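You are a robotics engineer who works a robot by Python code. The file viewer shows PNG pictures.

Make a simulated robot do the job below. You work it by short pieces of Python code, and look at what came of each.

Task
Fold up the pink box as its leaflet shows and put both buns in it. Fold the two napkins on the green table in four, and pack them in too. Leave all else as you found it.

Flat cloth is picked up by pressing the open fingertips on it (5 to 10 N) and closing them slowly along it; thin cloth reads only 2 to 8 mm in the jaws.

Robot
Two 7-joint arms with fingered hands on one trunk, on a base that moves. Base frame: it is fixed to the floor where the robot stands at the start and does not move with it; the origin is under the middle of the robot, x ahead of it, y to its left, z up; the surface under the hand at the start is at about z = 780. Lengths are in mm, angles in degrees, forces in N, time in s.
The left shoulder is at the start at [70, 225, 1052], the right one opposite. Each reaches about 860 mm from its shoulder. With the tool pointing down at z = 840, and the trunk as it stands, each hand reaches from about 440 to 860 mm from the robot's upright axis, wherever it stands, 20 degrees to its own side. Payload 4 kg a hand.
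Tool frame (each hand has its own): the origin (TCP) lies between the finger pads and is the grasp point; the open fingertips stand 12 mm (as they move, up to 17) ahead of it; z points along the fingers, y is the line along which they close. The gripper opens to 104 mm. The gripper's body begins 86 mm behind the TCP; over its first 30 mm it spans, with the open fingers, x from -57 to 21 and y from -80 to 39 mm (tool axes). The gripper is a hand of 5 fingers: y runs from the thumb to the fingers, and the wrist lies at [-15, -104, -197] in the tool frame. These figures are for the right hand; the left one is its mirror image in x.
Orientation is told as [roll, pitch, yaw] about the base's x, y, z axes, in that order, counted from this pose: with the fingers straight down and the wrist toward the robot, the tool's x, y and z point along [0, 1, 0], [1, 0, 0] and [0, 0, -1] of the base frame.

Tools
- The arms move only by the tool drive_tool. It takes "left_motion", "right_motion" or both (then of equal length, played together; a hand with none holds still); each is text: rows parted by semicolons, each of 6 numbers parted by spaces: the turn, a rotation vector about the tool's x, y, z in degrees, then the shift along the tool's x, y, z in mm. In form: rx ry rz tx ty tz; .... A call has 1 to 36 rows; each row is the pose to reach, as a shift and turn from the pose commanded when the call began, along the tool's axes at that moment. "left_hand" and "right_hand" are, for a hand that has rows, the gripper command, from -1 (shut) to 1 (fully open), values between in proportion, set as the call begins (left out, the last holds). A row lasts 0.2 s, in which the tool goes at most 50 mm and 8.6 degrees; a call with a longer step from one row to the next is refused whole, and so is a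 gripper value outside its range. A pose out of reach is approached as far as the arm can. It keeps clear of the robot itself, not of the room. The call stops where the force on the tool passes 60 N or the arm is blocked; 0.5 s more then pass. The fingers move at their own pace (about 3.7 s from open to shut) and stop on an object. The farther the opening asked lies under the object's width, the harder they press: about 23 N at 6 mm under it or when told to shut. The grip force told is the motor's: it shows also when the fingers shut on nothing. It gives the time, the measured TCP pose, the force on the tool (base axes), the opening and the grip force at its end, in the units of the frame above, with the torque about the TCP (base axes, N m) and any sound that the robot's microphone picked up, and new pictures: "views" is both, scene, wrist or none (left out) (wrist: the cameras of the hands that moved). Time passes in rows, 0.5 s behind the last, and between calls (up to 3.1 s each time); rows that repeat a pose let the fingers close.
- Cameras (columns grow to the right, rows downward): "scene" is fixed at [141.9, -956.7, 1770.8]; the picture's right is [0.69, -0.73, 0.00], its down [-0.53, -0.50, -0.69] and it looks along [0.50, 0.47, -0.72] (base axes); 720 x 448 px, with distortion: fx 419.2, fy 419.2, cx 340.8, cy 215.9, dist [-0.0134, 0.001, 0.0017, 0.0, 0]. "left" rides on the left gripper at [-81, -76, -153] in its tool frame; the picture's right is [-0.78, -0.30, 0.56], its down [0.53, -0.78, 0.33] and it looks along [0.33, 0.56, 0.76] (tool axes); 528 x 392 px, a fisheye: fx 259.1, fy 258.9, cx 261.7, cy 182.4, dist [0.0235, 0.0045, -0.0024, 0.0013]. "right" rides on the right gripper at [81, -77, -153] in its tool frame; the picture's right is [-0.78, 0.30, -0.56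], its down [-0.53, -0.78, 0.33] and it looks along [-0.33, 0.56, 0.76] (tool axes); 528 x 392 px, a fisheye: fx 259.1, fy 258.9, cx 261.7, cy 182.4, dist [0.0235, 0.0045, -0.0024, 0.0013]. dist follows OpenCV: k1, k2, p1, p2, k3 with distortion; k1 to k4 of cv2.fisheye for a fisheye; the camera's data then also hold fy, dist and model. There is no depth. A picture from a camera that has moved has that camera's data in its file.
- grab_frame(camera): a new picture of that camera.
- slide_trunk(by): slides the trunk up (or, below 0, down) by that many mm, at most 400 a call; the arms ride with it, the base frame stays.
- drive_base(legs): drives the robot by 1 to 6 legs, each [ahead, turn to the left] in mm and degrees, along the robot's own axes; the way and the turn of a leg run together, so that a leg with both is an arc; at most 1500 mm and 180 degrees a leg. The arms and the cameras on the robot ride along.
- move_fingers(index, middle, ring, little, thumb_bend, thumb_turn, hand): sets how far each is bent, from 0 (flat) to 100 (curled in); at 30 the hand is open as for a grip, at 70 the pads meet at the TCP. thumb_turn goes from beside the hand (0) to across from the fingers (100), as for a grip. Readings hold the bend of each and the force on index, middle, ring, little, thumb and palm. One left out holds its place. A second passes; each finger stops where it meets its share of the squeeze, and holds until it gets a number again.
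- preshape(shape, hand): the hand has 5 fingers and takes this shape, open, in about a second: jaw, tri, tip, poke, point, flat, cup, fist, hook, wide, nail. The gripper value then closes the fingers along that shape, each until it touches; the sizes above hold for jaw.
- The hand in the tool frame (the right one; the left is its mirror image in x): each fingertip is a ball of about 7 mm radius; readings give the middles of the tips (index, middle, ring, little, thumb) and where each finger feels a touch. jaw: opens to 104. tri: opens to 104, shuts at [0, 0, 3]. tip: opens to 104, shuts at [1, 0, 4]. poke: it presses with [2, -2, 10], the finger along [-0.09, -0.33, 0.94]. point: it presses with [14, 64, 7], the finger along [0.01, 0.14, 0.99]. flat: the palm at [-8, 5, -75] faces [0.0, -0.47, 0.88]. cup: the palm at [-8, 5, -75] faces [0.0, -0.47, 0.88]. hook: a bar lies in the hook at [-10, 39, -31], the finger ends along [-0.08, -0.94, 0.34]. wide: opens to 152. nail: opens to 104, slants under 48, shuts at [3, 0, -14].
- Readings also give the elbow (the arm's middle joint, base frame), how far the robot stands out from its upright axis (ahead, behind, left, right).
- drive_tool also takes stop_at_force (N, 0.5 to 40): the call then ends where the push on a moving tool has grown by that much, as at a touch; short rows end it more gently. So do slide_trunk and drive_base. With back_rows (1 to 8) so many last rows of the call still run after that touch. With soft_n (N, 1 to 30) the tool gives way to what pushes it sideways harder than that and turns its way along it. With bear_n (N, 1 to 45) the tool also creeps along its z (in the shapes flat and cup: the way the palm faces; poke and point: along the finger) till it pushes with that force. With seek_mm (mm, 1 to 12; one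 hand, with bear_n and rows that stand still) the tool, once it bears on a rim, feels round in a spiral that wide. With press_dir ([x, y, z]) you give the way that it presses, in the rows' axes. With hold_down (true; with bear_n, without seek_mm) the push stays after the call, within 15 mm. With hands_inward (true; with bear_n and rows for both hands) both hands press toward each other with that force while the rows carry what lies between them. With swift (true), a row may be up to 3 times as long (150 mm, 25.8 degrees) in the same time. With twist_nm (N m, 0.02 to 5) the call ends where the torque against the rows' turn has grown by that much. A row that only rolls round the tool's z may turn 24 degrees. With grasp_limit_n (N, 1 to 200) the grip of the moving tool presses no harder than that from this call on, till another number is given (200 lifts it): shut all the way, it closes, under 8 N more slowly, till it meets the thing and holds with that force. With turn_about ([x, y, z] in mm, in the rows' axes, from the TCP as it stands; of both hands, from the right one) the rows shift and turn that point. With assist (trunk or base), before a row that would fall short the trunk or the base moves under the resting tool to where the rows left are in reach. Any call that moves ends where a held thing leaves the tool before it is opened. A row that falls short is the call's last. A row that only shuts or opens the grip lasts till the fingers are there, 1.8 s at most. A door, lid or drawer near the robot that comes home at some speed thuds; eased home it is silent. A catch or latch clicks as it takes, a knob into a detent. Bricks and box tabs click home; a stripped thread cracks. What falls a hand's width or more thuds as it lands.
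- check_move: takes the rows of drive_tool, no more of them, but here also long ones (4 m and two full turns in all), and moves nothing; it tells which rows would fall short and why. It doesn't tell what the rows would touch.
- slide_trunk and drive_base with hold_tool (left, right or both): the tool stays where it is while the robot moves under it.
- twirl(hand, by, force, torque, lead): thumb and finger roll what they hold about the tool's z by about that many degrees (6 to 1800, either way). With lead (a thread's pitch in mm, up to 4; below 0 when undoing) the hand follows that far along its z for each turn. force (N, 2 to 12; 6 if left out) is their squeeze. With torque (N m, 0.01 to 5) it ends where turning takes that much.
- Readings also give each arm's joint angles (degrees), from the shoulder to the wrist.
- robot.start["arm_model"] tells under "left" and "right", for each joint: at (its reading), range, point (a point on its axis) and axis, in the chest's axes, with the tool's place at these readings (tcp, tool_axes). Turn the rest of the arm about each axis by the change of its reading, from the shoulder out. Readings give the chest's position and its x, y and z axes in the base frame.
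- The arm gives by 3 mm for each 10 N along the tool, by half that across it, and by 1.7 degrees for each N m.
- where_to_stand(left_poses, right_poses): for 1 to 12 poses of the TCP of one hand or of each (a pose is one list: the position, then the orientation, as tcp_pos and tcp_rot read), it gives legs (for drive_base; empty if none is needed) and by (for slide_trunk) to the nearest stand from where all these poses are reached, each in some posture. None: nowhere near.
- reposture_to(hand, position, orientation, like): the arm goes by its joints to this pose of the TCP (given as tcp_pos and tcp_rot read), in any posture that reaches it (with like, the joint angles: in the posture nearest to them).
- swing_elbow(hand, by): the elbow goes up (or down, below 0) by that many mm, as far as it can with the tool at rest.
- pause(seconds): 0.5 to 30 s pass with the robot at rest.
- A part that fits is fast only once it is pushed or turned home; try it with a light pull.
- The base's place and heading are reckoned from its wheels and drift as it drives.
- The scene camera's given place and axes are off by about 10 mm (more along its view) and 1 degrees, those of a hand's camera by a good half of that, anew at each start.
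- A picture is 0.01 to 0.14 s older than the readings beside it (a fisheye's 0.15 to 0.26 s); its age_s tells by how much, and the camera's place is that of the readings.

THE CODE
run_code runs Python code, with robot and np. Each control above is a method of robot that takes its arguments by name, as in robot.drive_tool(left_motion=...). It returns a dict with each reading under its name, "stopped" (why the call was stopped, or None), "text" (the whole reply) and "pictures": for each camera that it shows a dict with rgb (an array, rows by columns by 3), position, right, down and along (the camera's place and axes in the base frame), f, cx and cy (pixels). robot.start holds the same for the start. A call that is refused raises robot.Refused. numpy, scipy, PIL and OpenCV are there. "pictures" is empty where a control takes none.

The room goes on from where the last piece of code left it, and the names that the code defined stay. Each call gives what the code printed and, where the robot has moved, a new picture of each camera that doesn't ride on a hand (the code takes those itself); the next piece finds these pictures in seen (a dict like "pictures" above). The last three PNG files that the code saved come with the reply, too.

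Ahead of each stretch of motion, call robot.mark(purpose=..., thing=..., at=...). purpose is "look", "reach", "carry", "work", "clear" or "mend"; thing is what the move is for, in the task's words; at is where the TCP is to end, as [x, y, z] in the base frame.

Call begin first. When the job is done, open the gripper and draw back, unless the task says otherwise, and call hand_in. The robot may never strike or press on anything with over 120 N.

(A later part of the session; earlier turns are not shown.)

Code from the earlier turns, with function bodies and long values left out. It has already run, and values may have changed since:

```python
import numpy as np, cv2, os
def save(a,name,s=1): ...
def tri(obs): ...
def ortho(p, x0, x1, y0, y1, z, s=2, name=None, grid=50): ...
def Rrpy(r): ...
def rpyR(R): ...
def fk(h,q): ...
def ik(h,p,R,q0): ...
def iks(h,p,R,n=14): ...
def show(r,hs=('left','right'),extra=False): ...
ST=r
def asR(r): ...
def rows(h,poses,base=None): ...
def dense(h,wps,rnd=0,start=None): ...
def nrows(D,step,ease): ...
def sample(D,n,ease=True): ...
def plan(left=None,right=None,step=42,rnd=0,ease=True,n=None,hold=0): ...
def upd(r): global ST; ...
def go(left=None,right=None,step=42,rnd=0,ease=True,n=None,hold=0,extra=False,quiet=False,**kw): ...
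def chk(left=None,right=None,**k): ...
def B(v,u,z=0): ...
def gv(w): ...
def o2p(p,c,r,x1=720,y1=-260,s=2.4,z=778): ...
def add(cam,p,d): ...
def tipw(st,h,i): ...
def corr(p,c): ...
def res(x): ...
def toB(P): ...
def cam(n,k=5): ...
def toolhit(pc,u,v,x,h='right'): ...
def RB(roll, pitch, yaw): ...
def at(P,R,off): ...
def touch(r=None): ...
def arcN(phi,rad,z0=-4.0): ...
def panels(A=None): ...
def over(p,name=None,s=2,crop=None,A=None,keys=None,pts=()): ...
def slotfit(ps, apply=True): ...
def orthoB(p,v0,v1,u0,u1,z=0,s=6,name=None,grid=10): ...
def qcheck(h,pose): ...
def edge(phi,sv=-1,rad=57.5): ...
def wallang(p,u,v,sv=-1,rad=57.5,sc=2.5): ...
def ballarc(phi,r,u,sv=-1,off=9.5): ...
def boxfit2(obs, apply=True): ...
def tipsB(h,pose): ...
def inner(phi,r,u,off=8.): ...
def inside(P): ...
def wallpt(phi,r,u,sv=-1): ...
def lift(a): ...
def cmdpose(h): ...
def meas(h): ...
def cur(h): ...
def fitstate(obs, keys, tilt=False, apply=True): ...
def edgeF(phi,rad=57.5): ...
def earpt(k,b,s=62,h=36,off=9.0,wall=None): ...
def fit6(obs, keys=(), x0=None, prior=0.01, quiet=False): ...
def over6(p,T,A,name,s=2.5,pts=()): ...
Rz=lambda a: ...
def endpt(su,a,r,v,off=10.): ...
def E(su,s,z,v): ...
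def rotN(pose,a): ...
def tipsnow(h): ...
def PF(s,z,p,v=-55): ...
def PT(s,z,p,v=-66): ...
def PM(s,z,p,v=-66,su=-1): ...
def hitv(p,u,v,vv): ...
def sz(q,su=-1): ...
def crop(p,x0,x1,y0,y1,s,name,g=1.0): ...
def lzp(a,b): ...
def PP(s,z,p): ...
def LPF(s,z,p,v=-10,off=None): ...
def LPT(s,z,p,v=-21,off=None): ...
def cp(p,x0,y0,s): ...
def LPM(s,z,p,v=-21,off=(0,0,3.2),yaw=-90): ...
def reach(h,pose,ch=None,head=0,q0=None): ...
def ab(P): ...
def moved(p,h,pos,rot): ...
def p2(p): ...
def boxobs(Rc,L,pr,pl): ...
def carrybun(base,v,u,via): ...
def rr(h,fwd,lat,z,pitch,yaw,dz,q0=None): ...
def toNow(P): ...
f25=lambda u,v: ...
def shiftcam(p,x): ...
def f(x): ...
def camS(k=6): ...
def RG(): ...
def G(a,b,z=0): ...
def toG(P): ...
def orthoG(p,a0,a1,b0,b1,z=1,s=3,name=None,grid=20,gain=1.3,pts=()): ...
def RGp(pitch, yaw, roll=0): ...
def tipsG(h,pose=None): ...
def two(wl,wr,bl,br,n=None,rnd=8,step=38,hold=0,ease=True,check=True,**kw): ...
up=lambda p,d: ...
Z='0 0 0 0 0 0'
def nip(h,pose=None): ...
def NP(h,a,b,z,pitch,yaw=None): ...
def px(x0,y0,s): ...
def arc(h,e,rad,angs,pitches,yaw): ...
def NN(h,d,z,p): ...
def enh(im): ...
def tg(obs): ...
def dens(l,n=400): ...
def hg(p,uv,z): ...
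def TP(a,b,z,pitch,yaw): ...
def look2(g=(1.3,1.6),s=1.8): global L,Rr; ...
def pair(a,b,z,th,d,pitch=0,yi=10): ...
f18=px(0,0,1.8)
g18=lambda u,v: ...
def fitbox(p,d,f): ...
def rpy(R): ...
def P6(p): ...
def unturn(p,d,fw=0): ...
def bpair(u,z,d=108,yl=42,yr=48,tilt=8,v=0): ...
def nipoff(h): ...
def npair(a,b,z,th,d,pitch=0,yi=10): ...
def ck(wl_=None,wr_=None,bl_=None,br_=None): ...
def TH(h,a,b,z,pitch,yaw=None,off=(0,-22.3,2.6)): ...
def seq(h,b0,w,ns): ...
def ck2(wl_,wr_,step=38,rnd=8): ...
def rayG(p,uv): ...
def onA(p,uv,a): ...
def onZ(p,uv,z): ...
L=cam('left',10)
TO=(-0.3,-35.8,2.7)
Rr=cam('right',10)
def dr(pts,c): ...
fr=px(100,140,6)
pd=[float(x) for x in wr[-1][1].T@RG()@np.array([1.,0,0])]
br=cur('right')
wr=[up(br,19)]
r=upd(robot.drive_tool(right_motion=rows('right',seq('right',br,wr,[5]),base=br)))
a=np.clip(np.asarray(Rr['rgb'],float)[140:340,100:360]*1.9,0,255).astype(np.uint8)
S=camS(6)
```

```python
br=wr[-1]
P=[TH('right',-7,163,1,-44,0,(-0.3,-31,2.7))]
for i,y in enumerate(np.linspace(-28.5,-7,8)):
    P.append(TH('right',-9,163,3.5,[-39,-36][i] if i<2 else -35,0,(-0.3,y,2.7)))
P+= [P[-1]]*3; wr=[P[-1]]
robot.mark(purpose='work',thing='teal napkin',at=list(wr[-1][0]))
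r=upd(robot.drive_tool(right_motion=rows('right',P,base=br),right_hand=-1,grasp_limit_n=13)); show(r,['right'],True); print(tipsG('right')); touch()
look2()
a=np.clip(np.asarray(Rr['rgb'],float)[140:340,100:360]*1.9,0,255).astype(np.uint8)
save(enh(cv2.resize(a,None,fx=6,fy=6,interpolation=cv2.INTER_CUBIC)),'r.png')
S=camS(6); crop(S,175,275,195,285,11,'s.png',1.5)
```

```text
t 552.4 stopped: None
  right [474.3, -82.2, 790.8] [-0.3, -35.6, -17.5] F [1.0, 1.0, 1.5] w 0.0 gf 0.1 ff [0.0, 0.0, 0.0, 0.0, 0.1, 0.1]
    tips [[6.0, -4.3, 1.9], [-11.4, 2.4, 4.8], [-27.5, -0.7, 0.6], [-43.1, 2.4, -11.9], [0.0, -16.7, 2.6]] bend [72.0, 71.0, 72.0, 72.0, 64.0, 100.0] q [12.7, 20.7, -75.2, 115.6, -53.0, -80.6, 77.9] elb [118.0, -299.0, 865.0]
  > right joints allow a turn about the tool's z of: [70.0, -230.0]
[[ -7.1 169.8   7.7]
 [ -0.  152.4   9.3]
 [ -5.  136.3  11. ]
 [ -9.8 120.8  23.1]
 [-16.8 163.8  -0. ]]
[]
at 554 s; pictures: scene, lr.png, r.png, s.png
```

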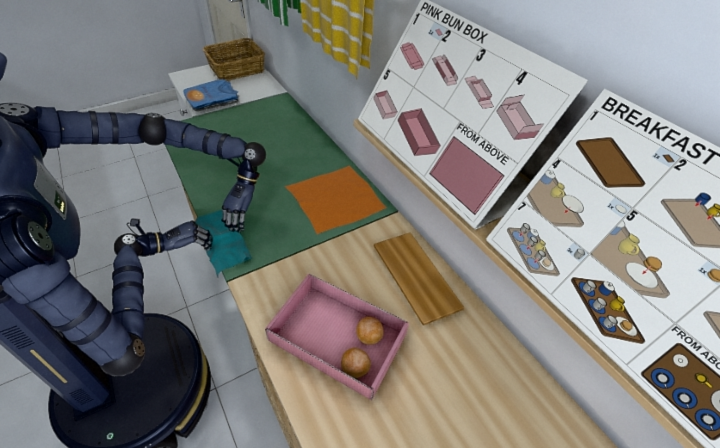

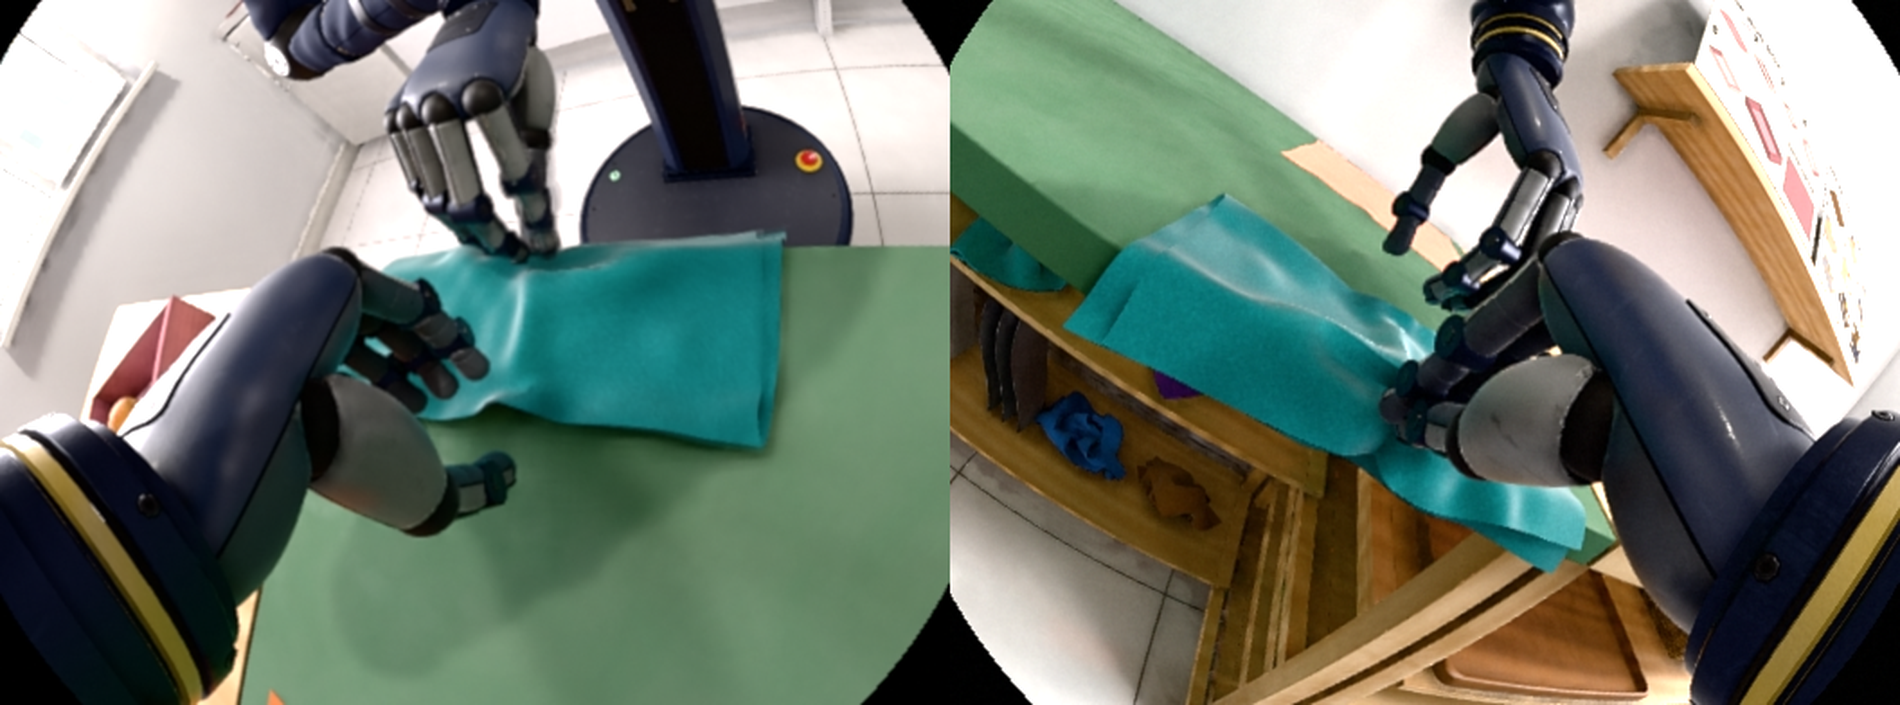

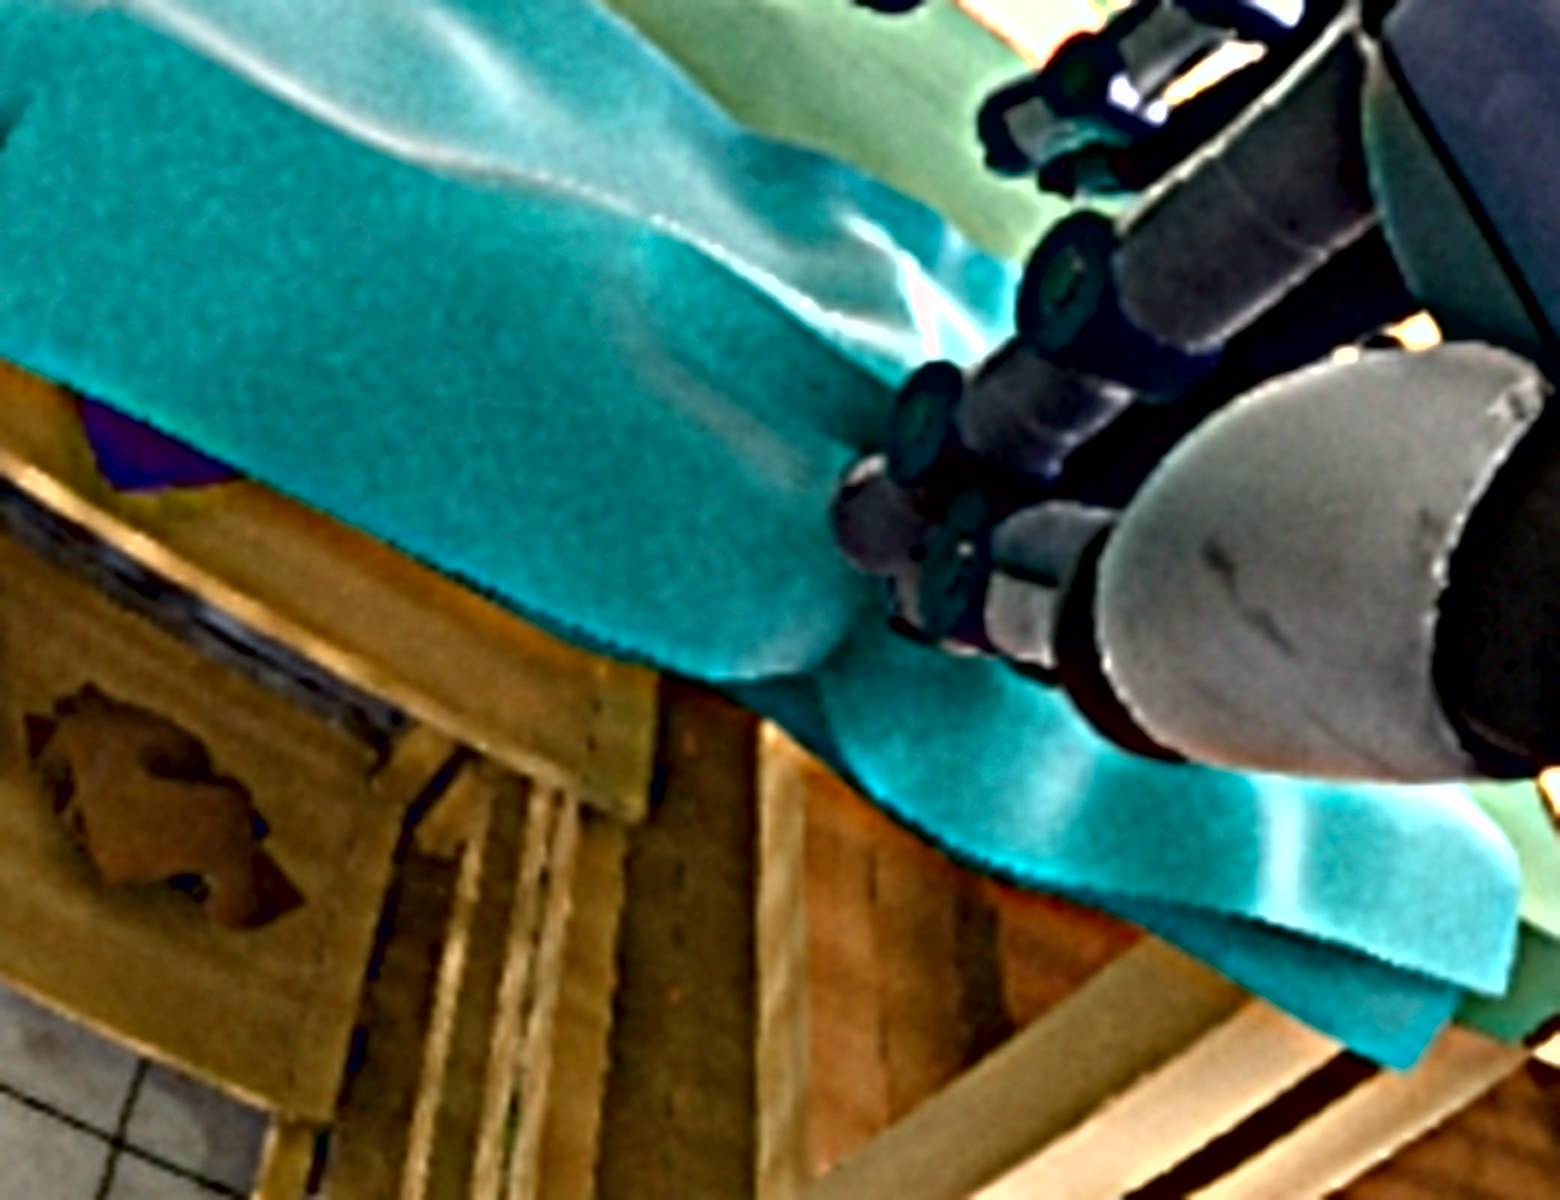

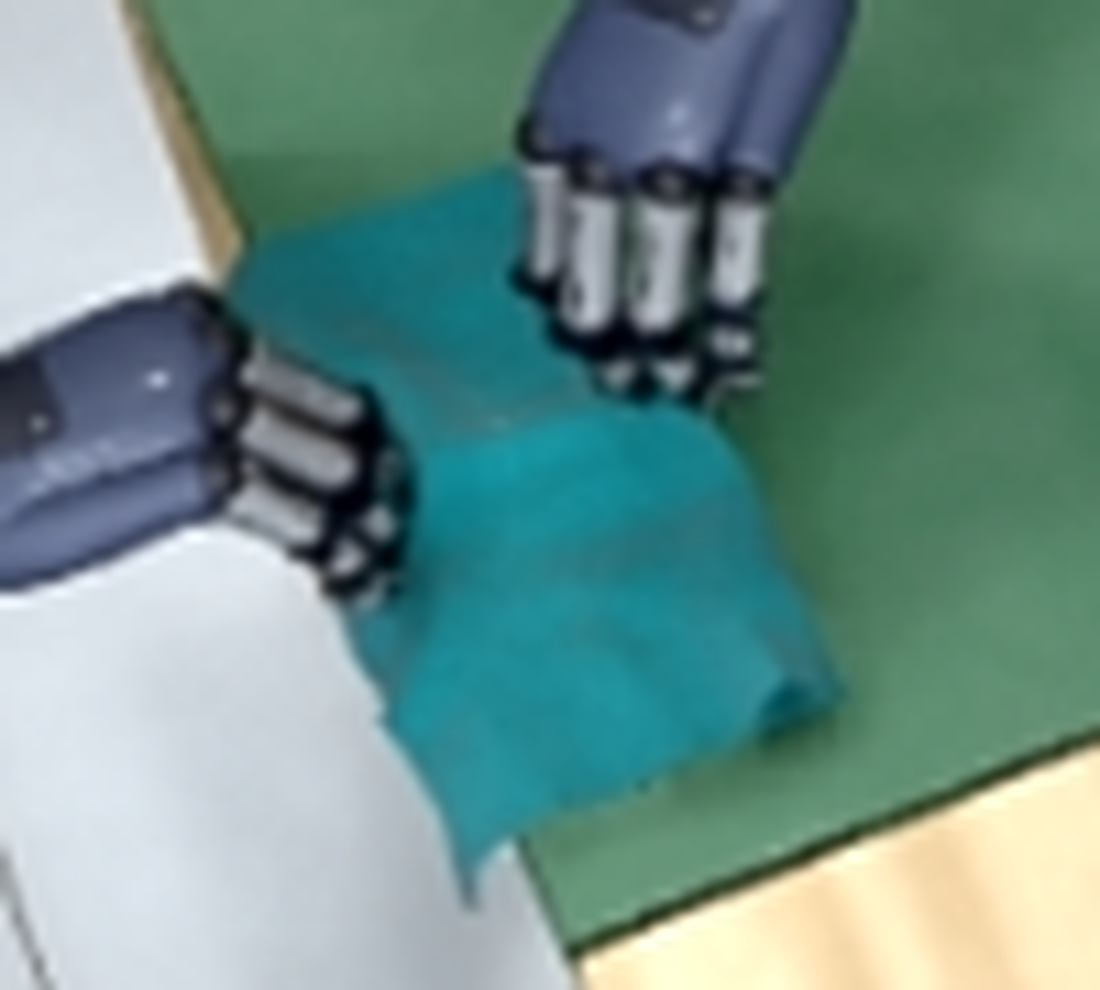

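```python
br=wr[-1]
robot.mark(purpose='mend',thing='teal napkin',at=list(br[0]))
wr=[TP(-34,163,-2,-44,0)]
r=upd(robot.drive_tool(right_motion=rows('right',seq('right',br,[TP(-20,163,14,-38,0)]+wr,[2,2]),base=br),right_hand=gv(14),grasp_limit_n=200)); show(r,['right'],True)
r=upd(robot.move_fingers(index=36,middle=36,ring=36,little=36,thumb_bend=68,hand='right')); show(r,['right'],True); print(tipsG('right'))
look2()
a=np.clip(np.asarray(Rr['rgb'],float)[140:340,100:360]*1.9,0,255).astype(np.uint8)
save(enh(cv2.resize(a,None,fx=6,fy=6,interpolation=cv2.INTER_CUBIC)),'r.png')
S=camS(6); crop(S,175,275,195,285,11,'s.png',1.5)
```

```text
t 555.4 stopped: None
  right [445.8, -74.0, 776.8] [-0.6, -44.3, -17.4] F [2.3, -0.9, -1.6] w 11.6 gf 0.1 ff [0.0, 0.0, 0.0, 0.0, 0.0, 0.1]
    tips [[6.1, 14.0, 5.1], [-10.6, 14.1, 3.6], [-28.2, 14.8, 0.3], [-43.1, 16.9, -11.8], [0.0, -14.9, 2.9]] bend [64.0, 65.0, 65.0, 64.0, 66.0, 100.0] q [8.6, 21.8, -80.6, 110.8, -69.1, -80.8, 87.5] elb [93.0, -296.0, 862.0]
  > right joints allow a turn about the tool's z of: [80.0, -220.0]
t 556.7 stopped: None
  right [446.2, -74.1, 777.3] [-0.5, -44.2, -17.5] F [2.8, -0.6, -2.1] w 46.9 gf 0.1 ff [0.0, 0.0, 0.0, 0.0, 0.0, 0.1]
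    tips [[6.3, 50.4, 3.6], [-11.3, 49.4, 4.5], [-27.6, 52.8, -0.5], [-41.1, 42.6, -14.8], [0.2, -11.1, 3.1]] bend [36.0, 37.0, 36.0, 45.0, 69.0, 100.0] q [8.6, 21.8, -80.6, 110.9, -69.0, -80.8, 87.5] elb [93.0, -296.0, 862.0]
[[  4.7 169.4  30.8]
 [  4.5 151.8  29.6]
 [  3.4 135.5  35.6]
 [-13.9 122.1  38.9]
 [-39.8 163.2 -11.7]]
at 557 s; pictures: scene, lr.png, r.png, s.png
```

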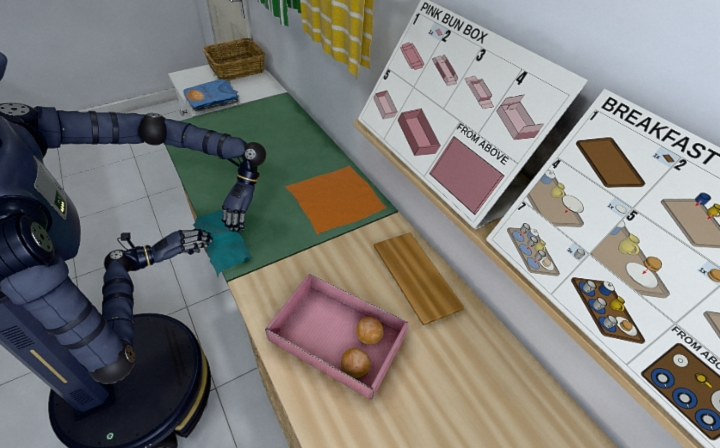

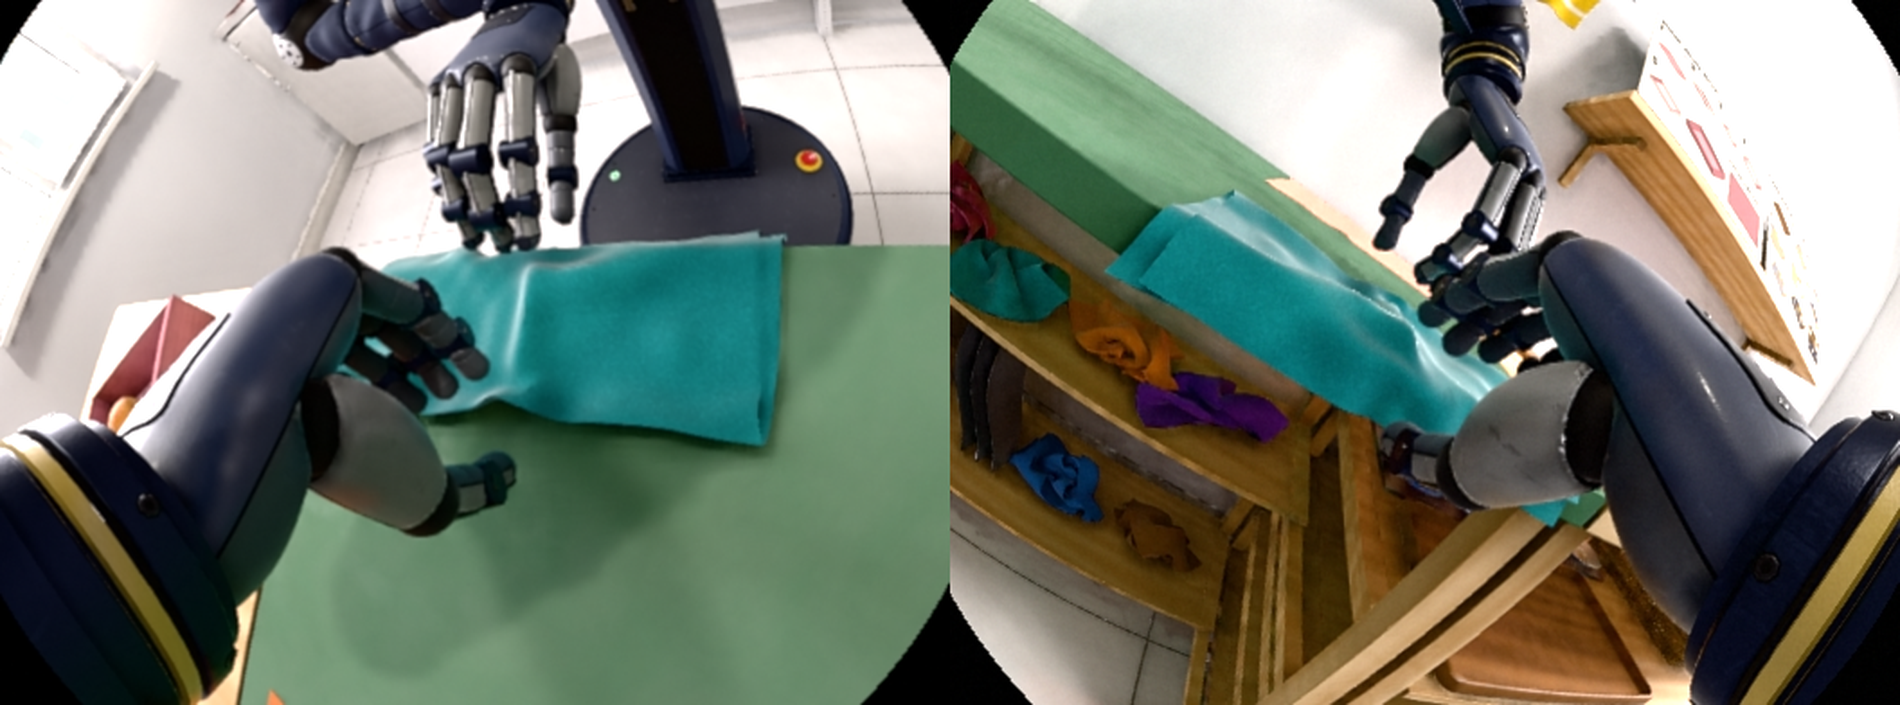

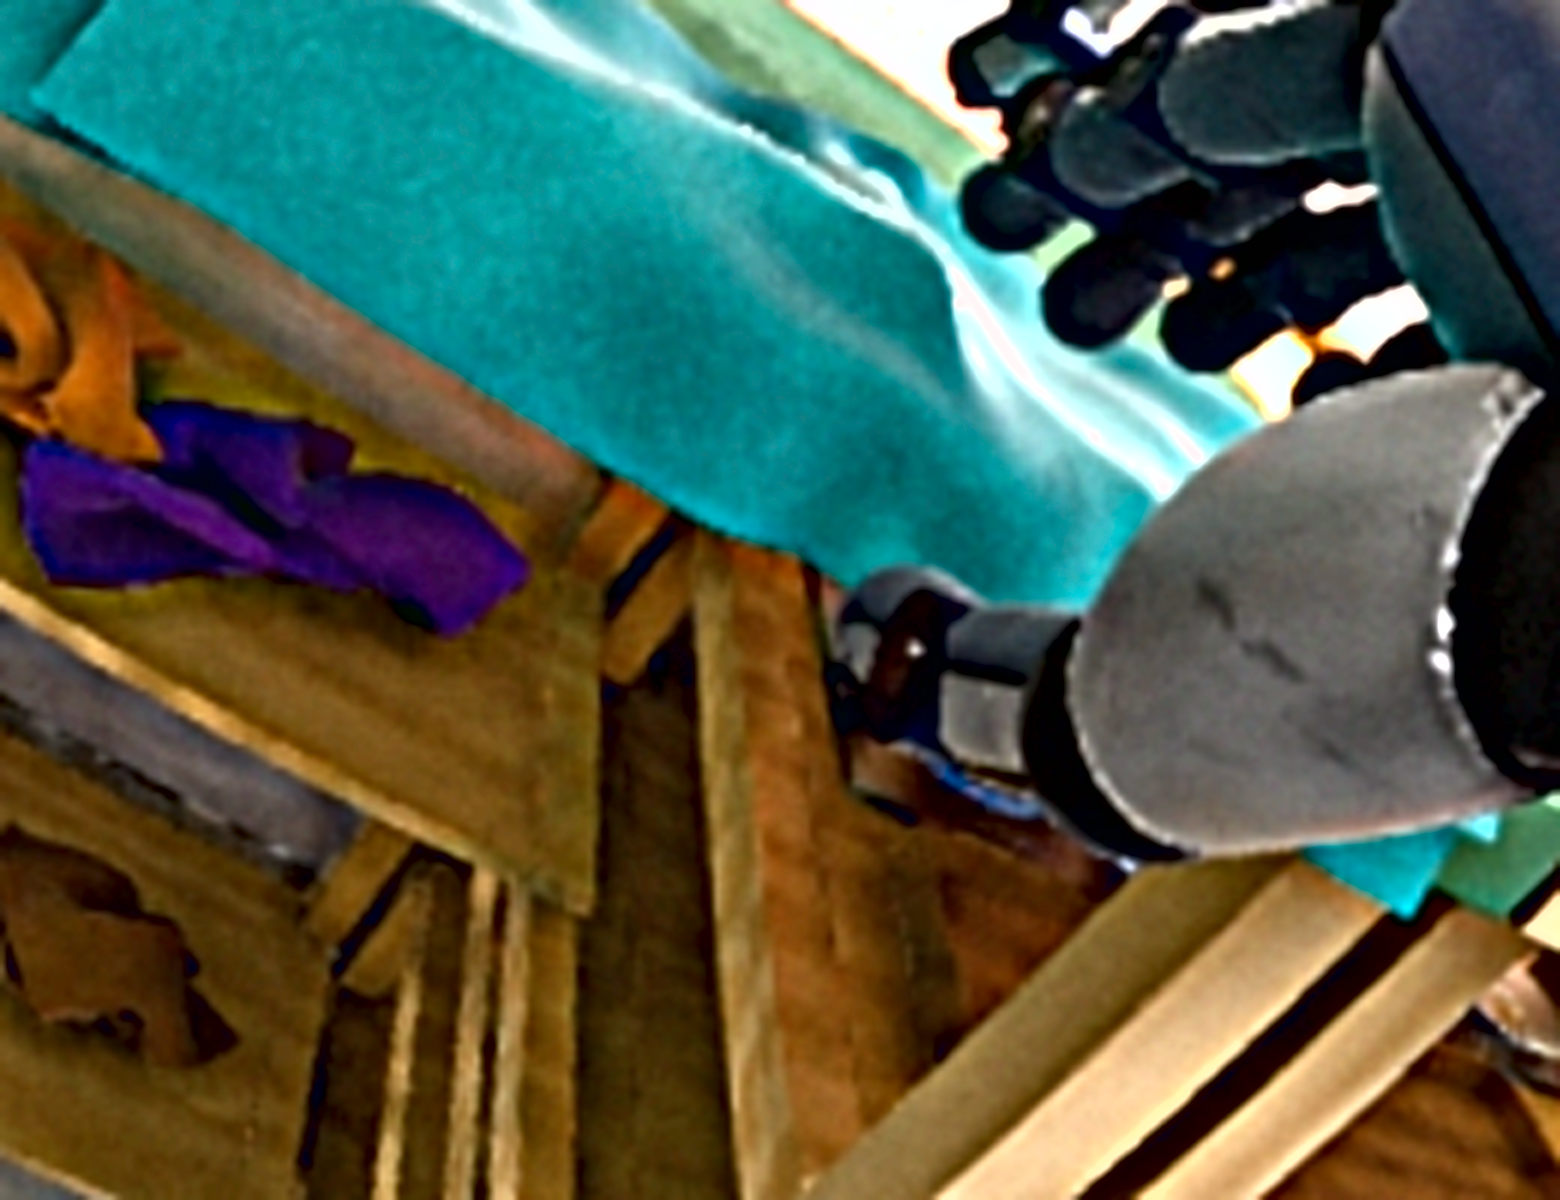

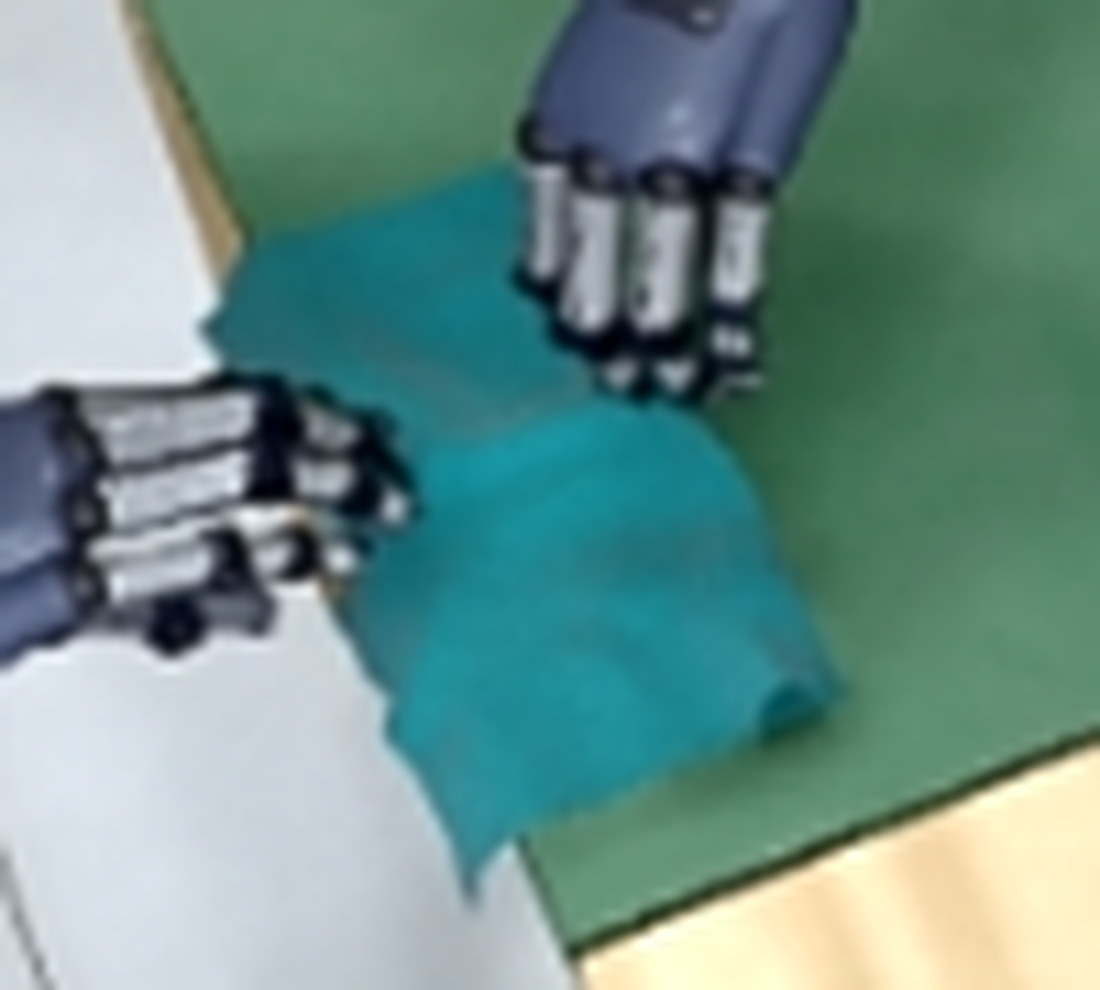

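```python
for q in [(500,400),(640,495),(720,535),(800,555),(840,580)]: print(q,[onA(Rr,fr(*q),a)[1:].tolist() for a in (-4,-10,-16)])
br=wr[-1]; TO=(0.2,-11.1,3.1)
wr=[TH('right',a,163,z,p,0,TO) for a,z,p in [(-32,-40,-56),(-8,-39,-56),(-6,-31,-56),(-5.5,-22,-56),(-5,-3,-56)]]
P=seq('right',br,wr,[3,3,2,2,4]); m=rows('right',P,base=br)
t=robot.check_move(right_motion=m)['text']; assert t.startswith('every'),t
robot.mark(purpose='mend',thing='teal napkin',at=list(wr[-1][0]))
r=upd(robot.drive_tool(right_motion=m)); show(r,['right'],True); print(tipsG('right')); touch()
look2()
a=np.clip(np.asarray(Rr['rgb'],float)[140:340,100:360]*1.9,0,255).astype(np.uint8)
save(enh(cv2.resize(a,None,fx=6,fy=6,interpolation=cv2.INTER_CUBIC)),'r.png')
S=camS(6); crop(S,175,275,195,285,11,'s.png',1.5)
```

```text
(500, 400) [[211.6, -29.9], [212.6, -27.2], [213.6, -24.5]]
(640, 495) [[188.5, -31.3], [190.3, -28.5], [192.0, -25.8]]
(720, 535) [[176.0, -30.4], [178.1, -27.7], [180.2, -25.0]]
(800, 555) [[164.8, -26.9], [167.3, -24.3], [169.8, -21.7]]
(840, 580) [[157.7, -27.2], [160.4, -24.6], [163.2, -22.0]]
t 560.0 stopped: None
  right [475.7, -83.4, 787.0] [-0.7, -56.2, -17.3] F [-1.7, -0.2, -3.7] w 45.6 gf 2.2 ff [0.0, 0.1, 0.1, 0.0, 2.7, 0.0]
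    tips [[6.3, 50.4, 3.6], [-11.3, 50.6, 3.5], [-27.6, 52.8, -0.5], [-42.8, 52.2, -16.4], [1.0, -9.0, 2.3]] bend [36.0, 36.0, 36.0, 36.0, 69.0, 100.0] q [11.7, 20.8, -81.6, 102.5, -79.8, -80.0, 96.5] elb [110.0, -296.0, 863.0]
  > right joints allow a turn about the tool's z of: [90.0, -230.0]
[[ 28.  169.5  47.8]
 [ 27.9 151.9  48.2]
 [ 25.8 135.7  52.3]
 [ 12.1 120.6  60.8]
 [ -6.2 164.1  -0.8]]
['right_touch: [-, -, -, -, [0.1, -7.6, 9.1]]']
at 560 s; pictures: scene, lr.png, r.png, s.png
```

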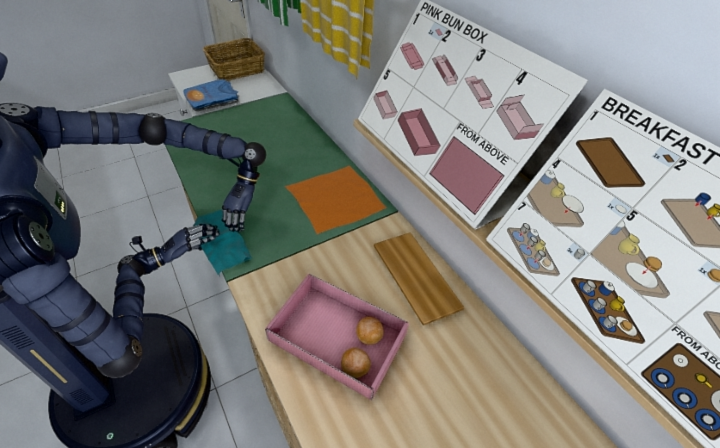

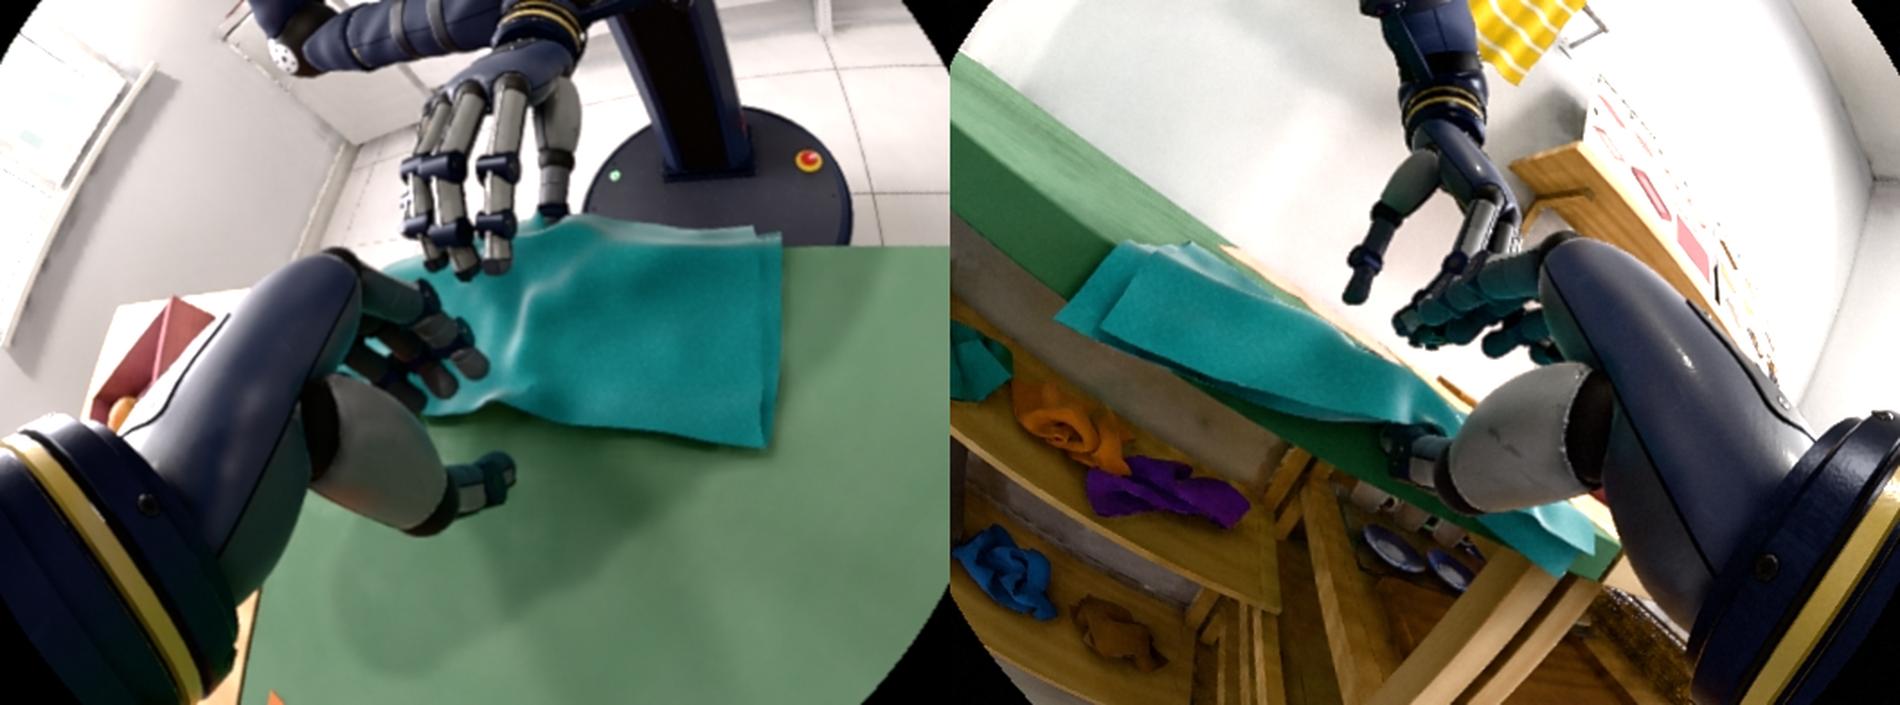

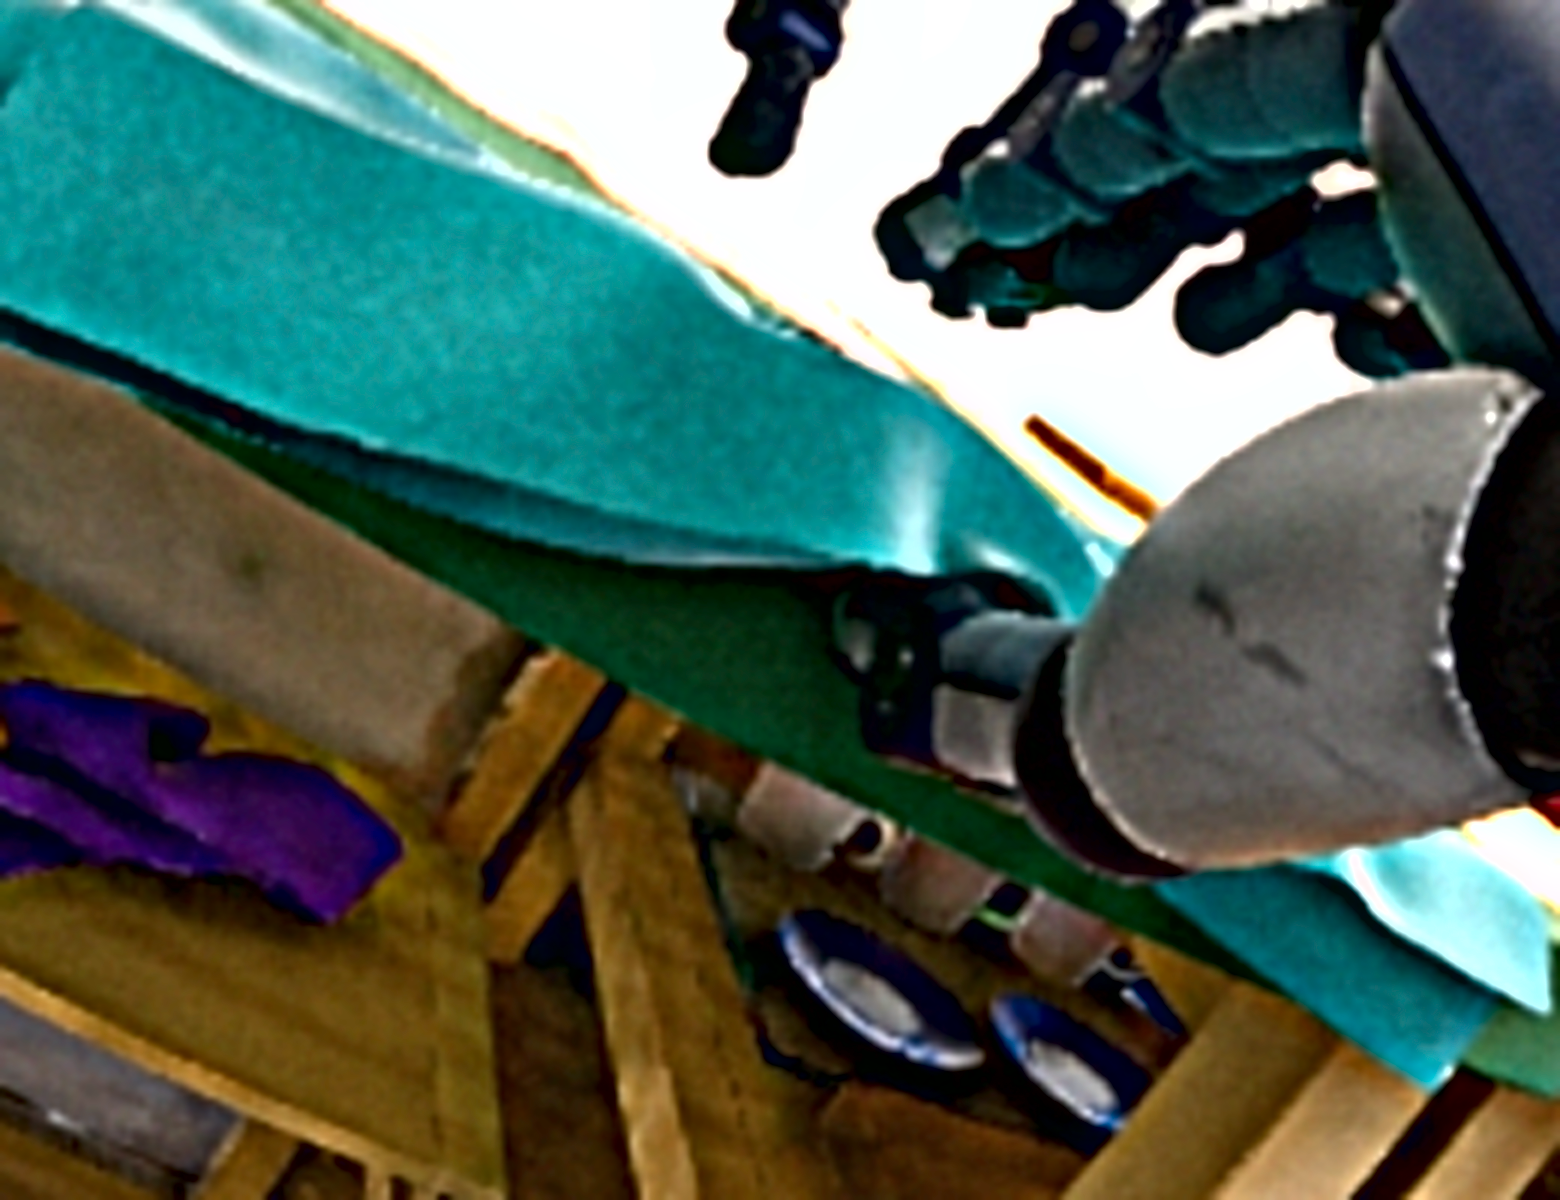

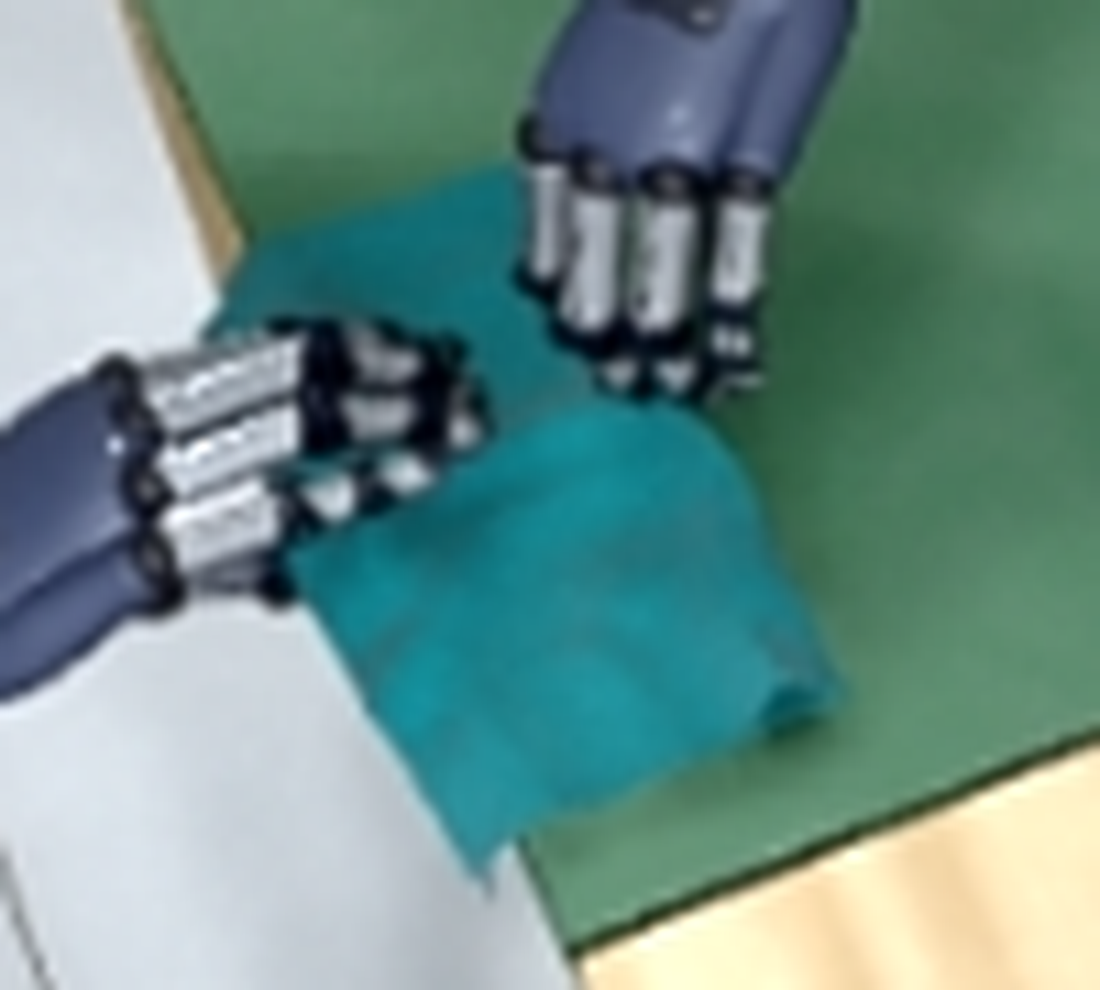

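```python
br=wr[-1]; wr=[TH('right',-4.5,163,1.5,-56,0,TO)]
robot.mark(purpose='work',thing='teal napkin',at=list(wr[-1][0]))
r=upd(robot.drive_tool(right_motion=rows('right',wr,base=br))); print(tipsG('right'))
r=upd(robot.move_fingers(index=75,middle=75,ring=68,little=68,hand='right')); show(r,['right'],True); print(tipsG('right')); touch()
look2()
print(robot.check_move(right_motion=Z)['text'])
a=np.clip(np.asarray(Rr['rgb'],float)[140:340,100:360]*1.9,0,255).astype(np.uint8)
save(enh(cv2.resize(a,None,fx=6,fy=6,interpolation=cv2.INTER_CUBIC)),'r.png')
a=np.clip(np.asarray(L['rgb'],float)[70:270,200:460]*1.6,0,255).astype(np.uint8)
save(enh(cv2.resize(a,None,fx=6,fy=6,interpolation=cv2.INTER_CUBIC)),'l.png')
```

```text
[[ 29.7 169.7  54.3]
 [ 29.6 152.1  54.6]
 [ 27.4 135.8  58.7]
 [ 13.7 120.7  67. ]
 [ -2.7 163.9   8.1]]
t 563.4 stopped: None
  right [477.7, -84.0, 793.7] [-0.4, -56.6, -17.6] F [2.0, 0.8, 5.0] w 0.3 gf 2.9 ff [0.0, 0.1, 0.0, 0.0, 5.6, 0.0]
    tips [[6.7, 6.5, 0.8], [-10.5, 11.3, 0.0], [-28.4, 15.5, 0.8], [-47.1, 24.0, -9.5], [1.5, -7.0, 1.4]] bend [71.0, 70.0, 64.0, 56.0, 64.0, 100.0] q [11.8, 20.9, -81.3, 103.4, -79.8, -79.9, 95.9] elb [111.0, -297.0, 863.0]
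[[  3.3 169.8  19.7]
 [  5.2 152.6  24.2]
 [  8.1 134.7  27.3]
 [  4.  116.1  40.1]
 [ -3.7 164.6   8.1]]
['right_touch: [-, -, -, -, [4.8, -10.1, 9.0]]']
every row is in reach
right fingertips at the last pose, as now bent (base frame): [[476.0, -78.0, 791.0], [469.0, -92.0, 793.0], [475.0, -113.0, 801.0], [467.0, -128.0, 813.0], [472.0, -84.0, 776.0]]
at 564 s; pictures: scene, lr.png, r.png, l.png
```

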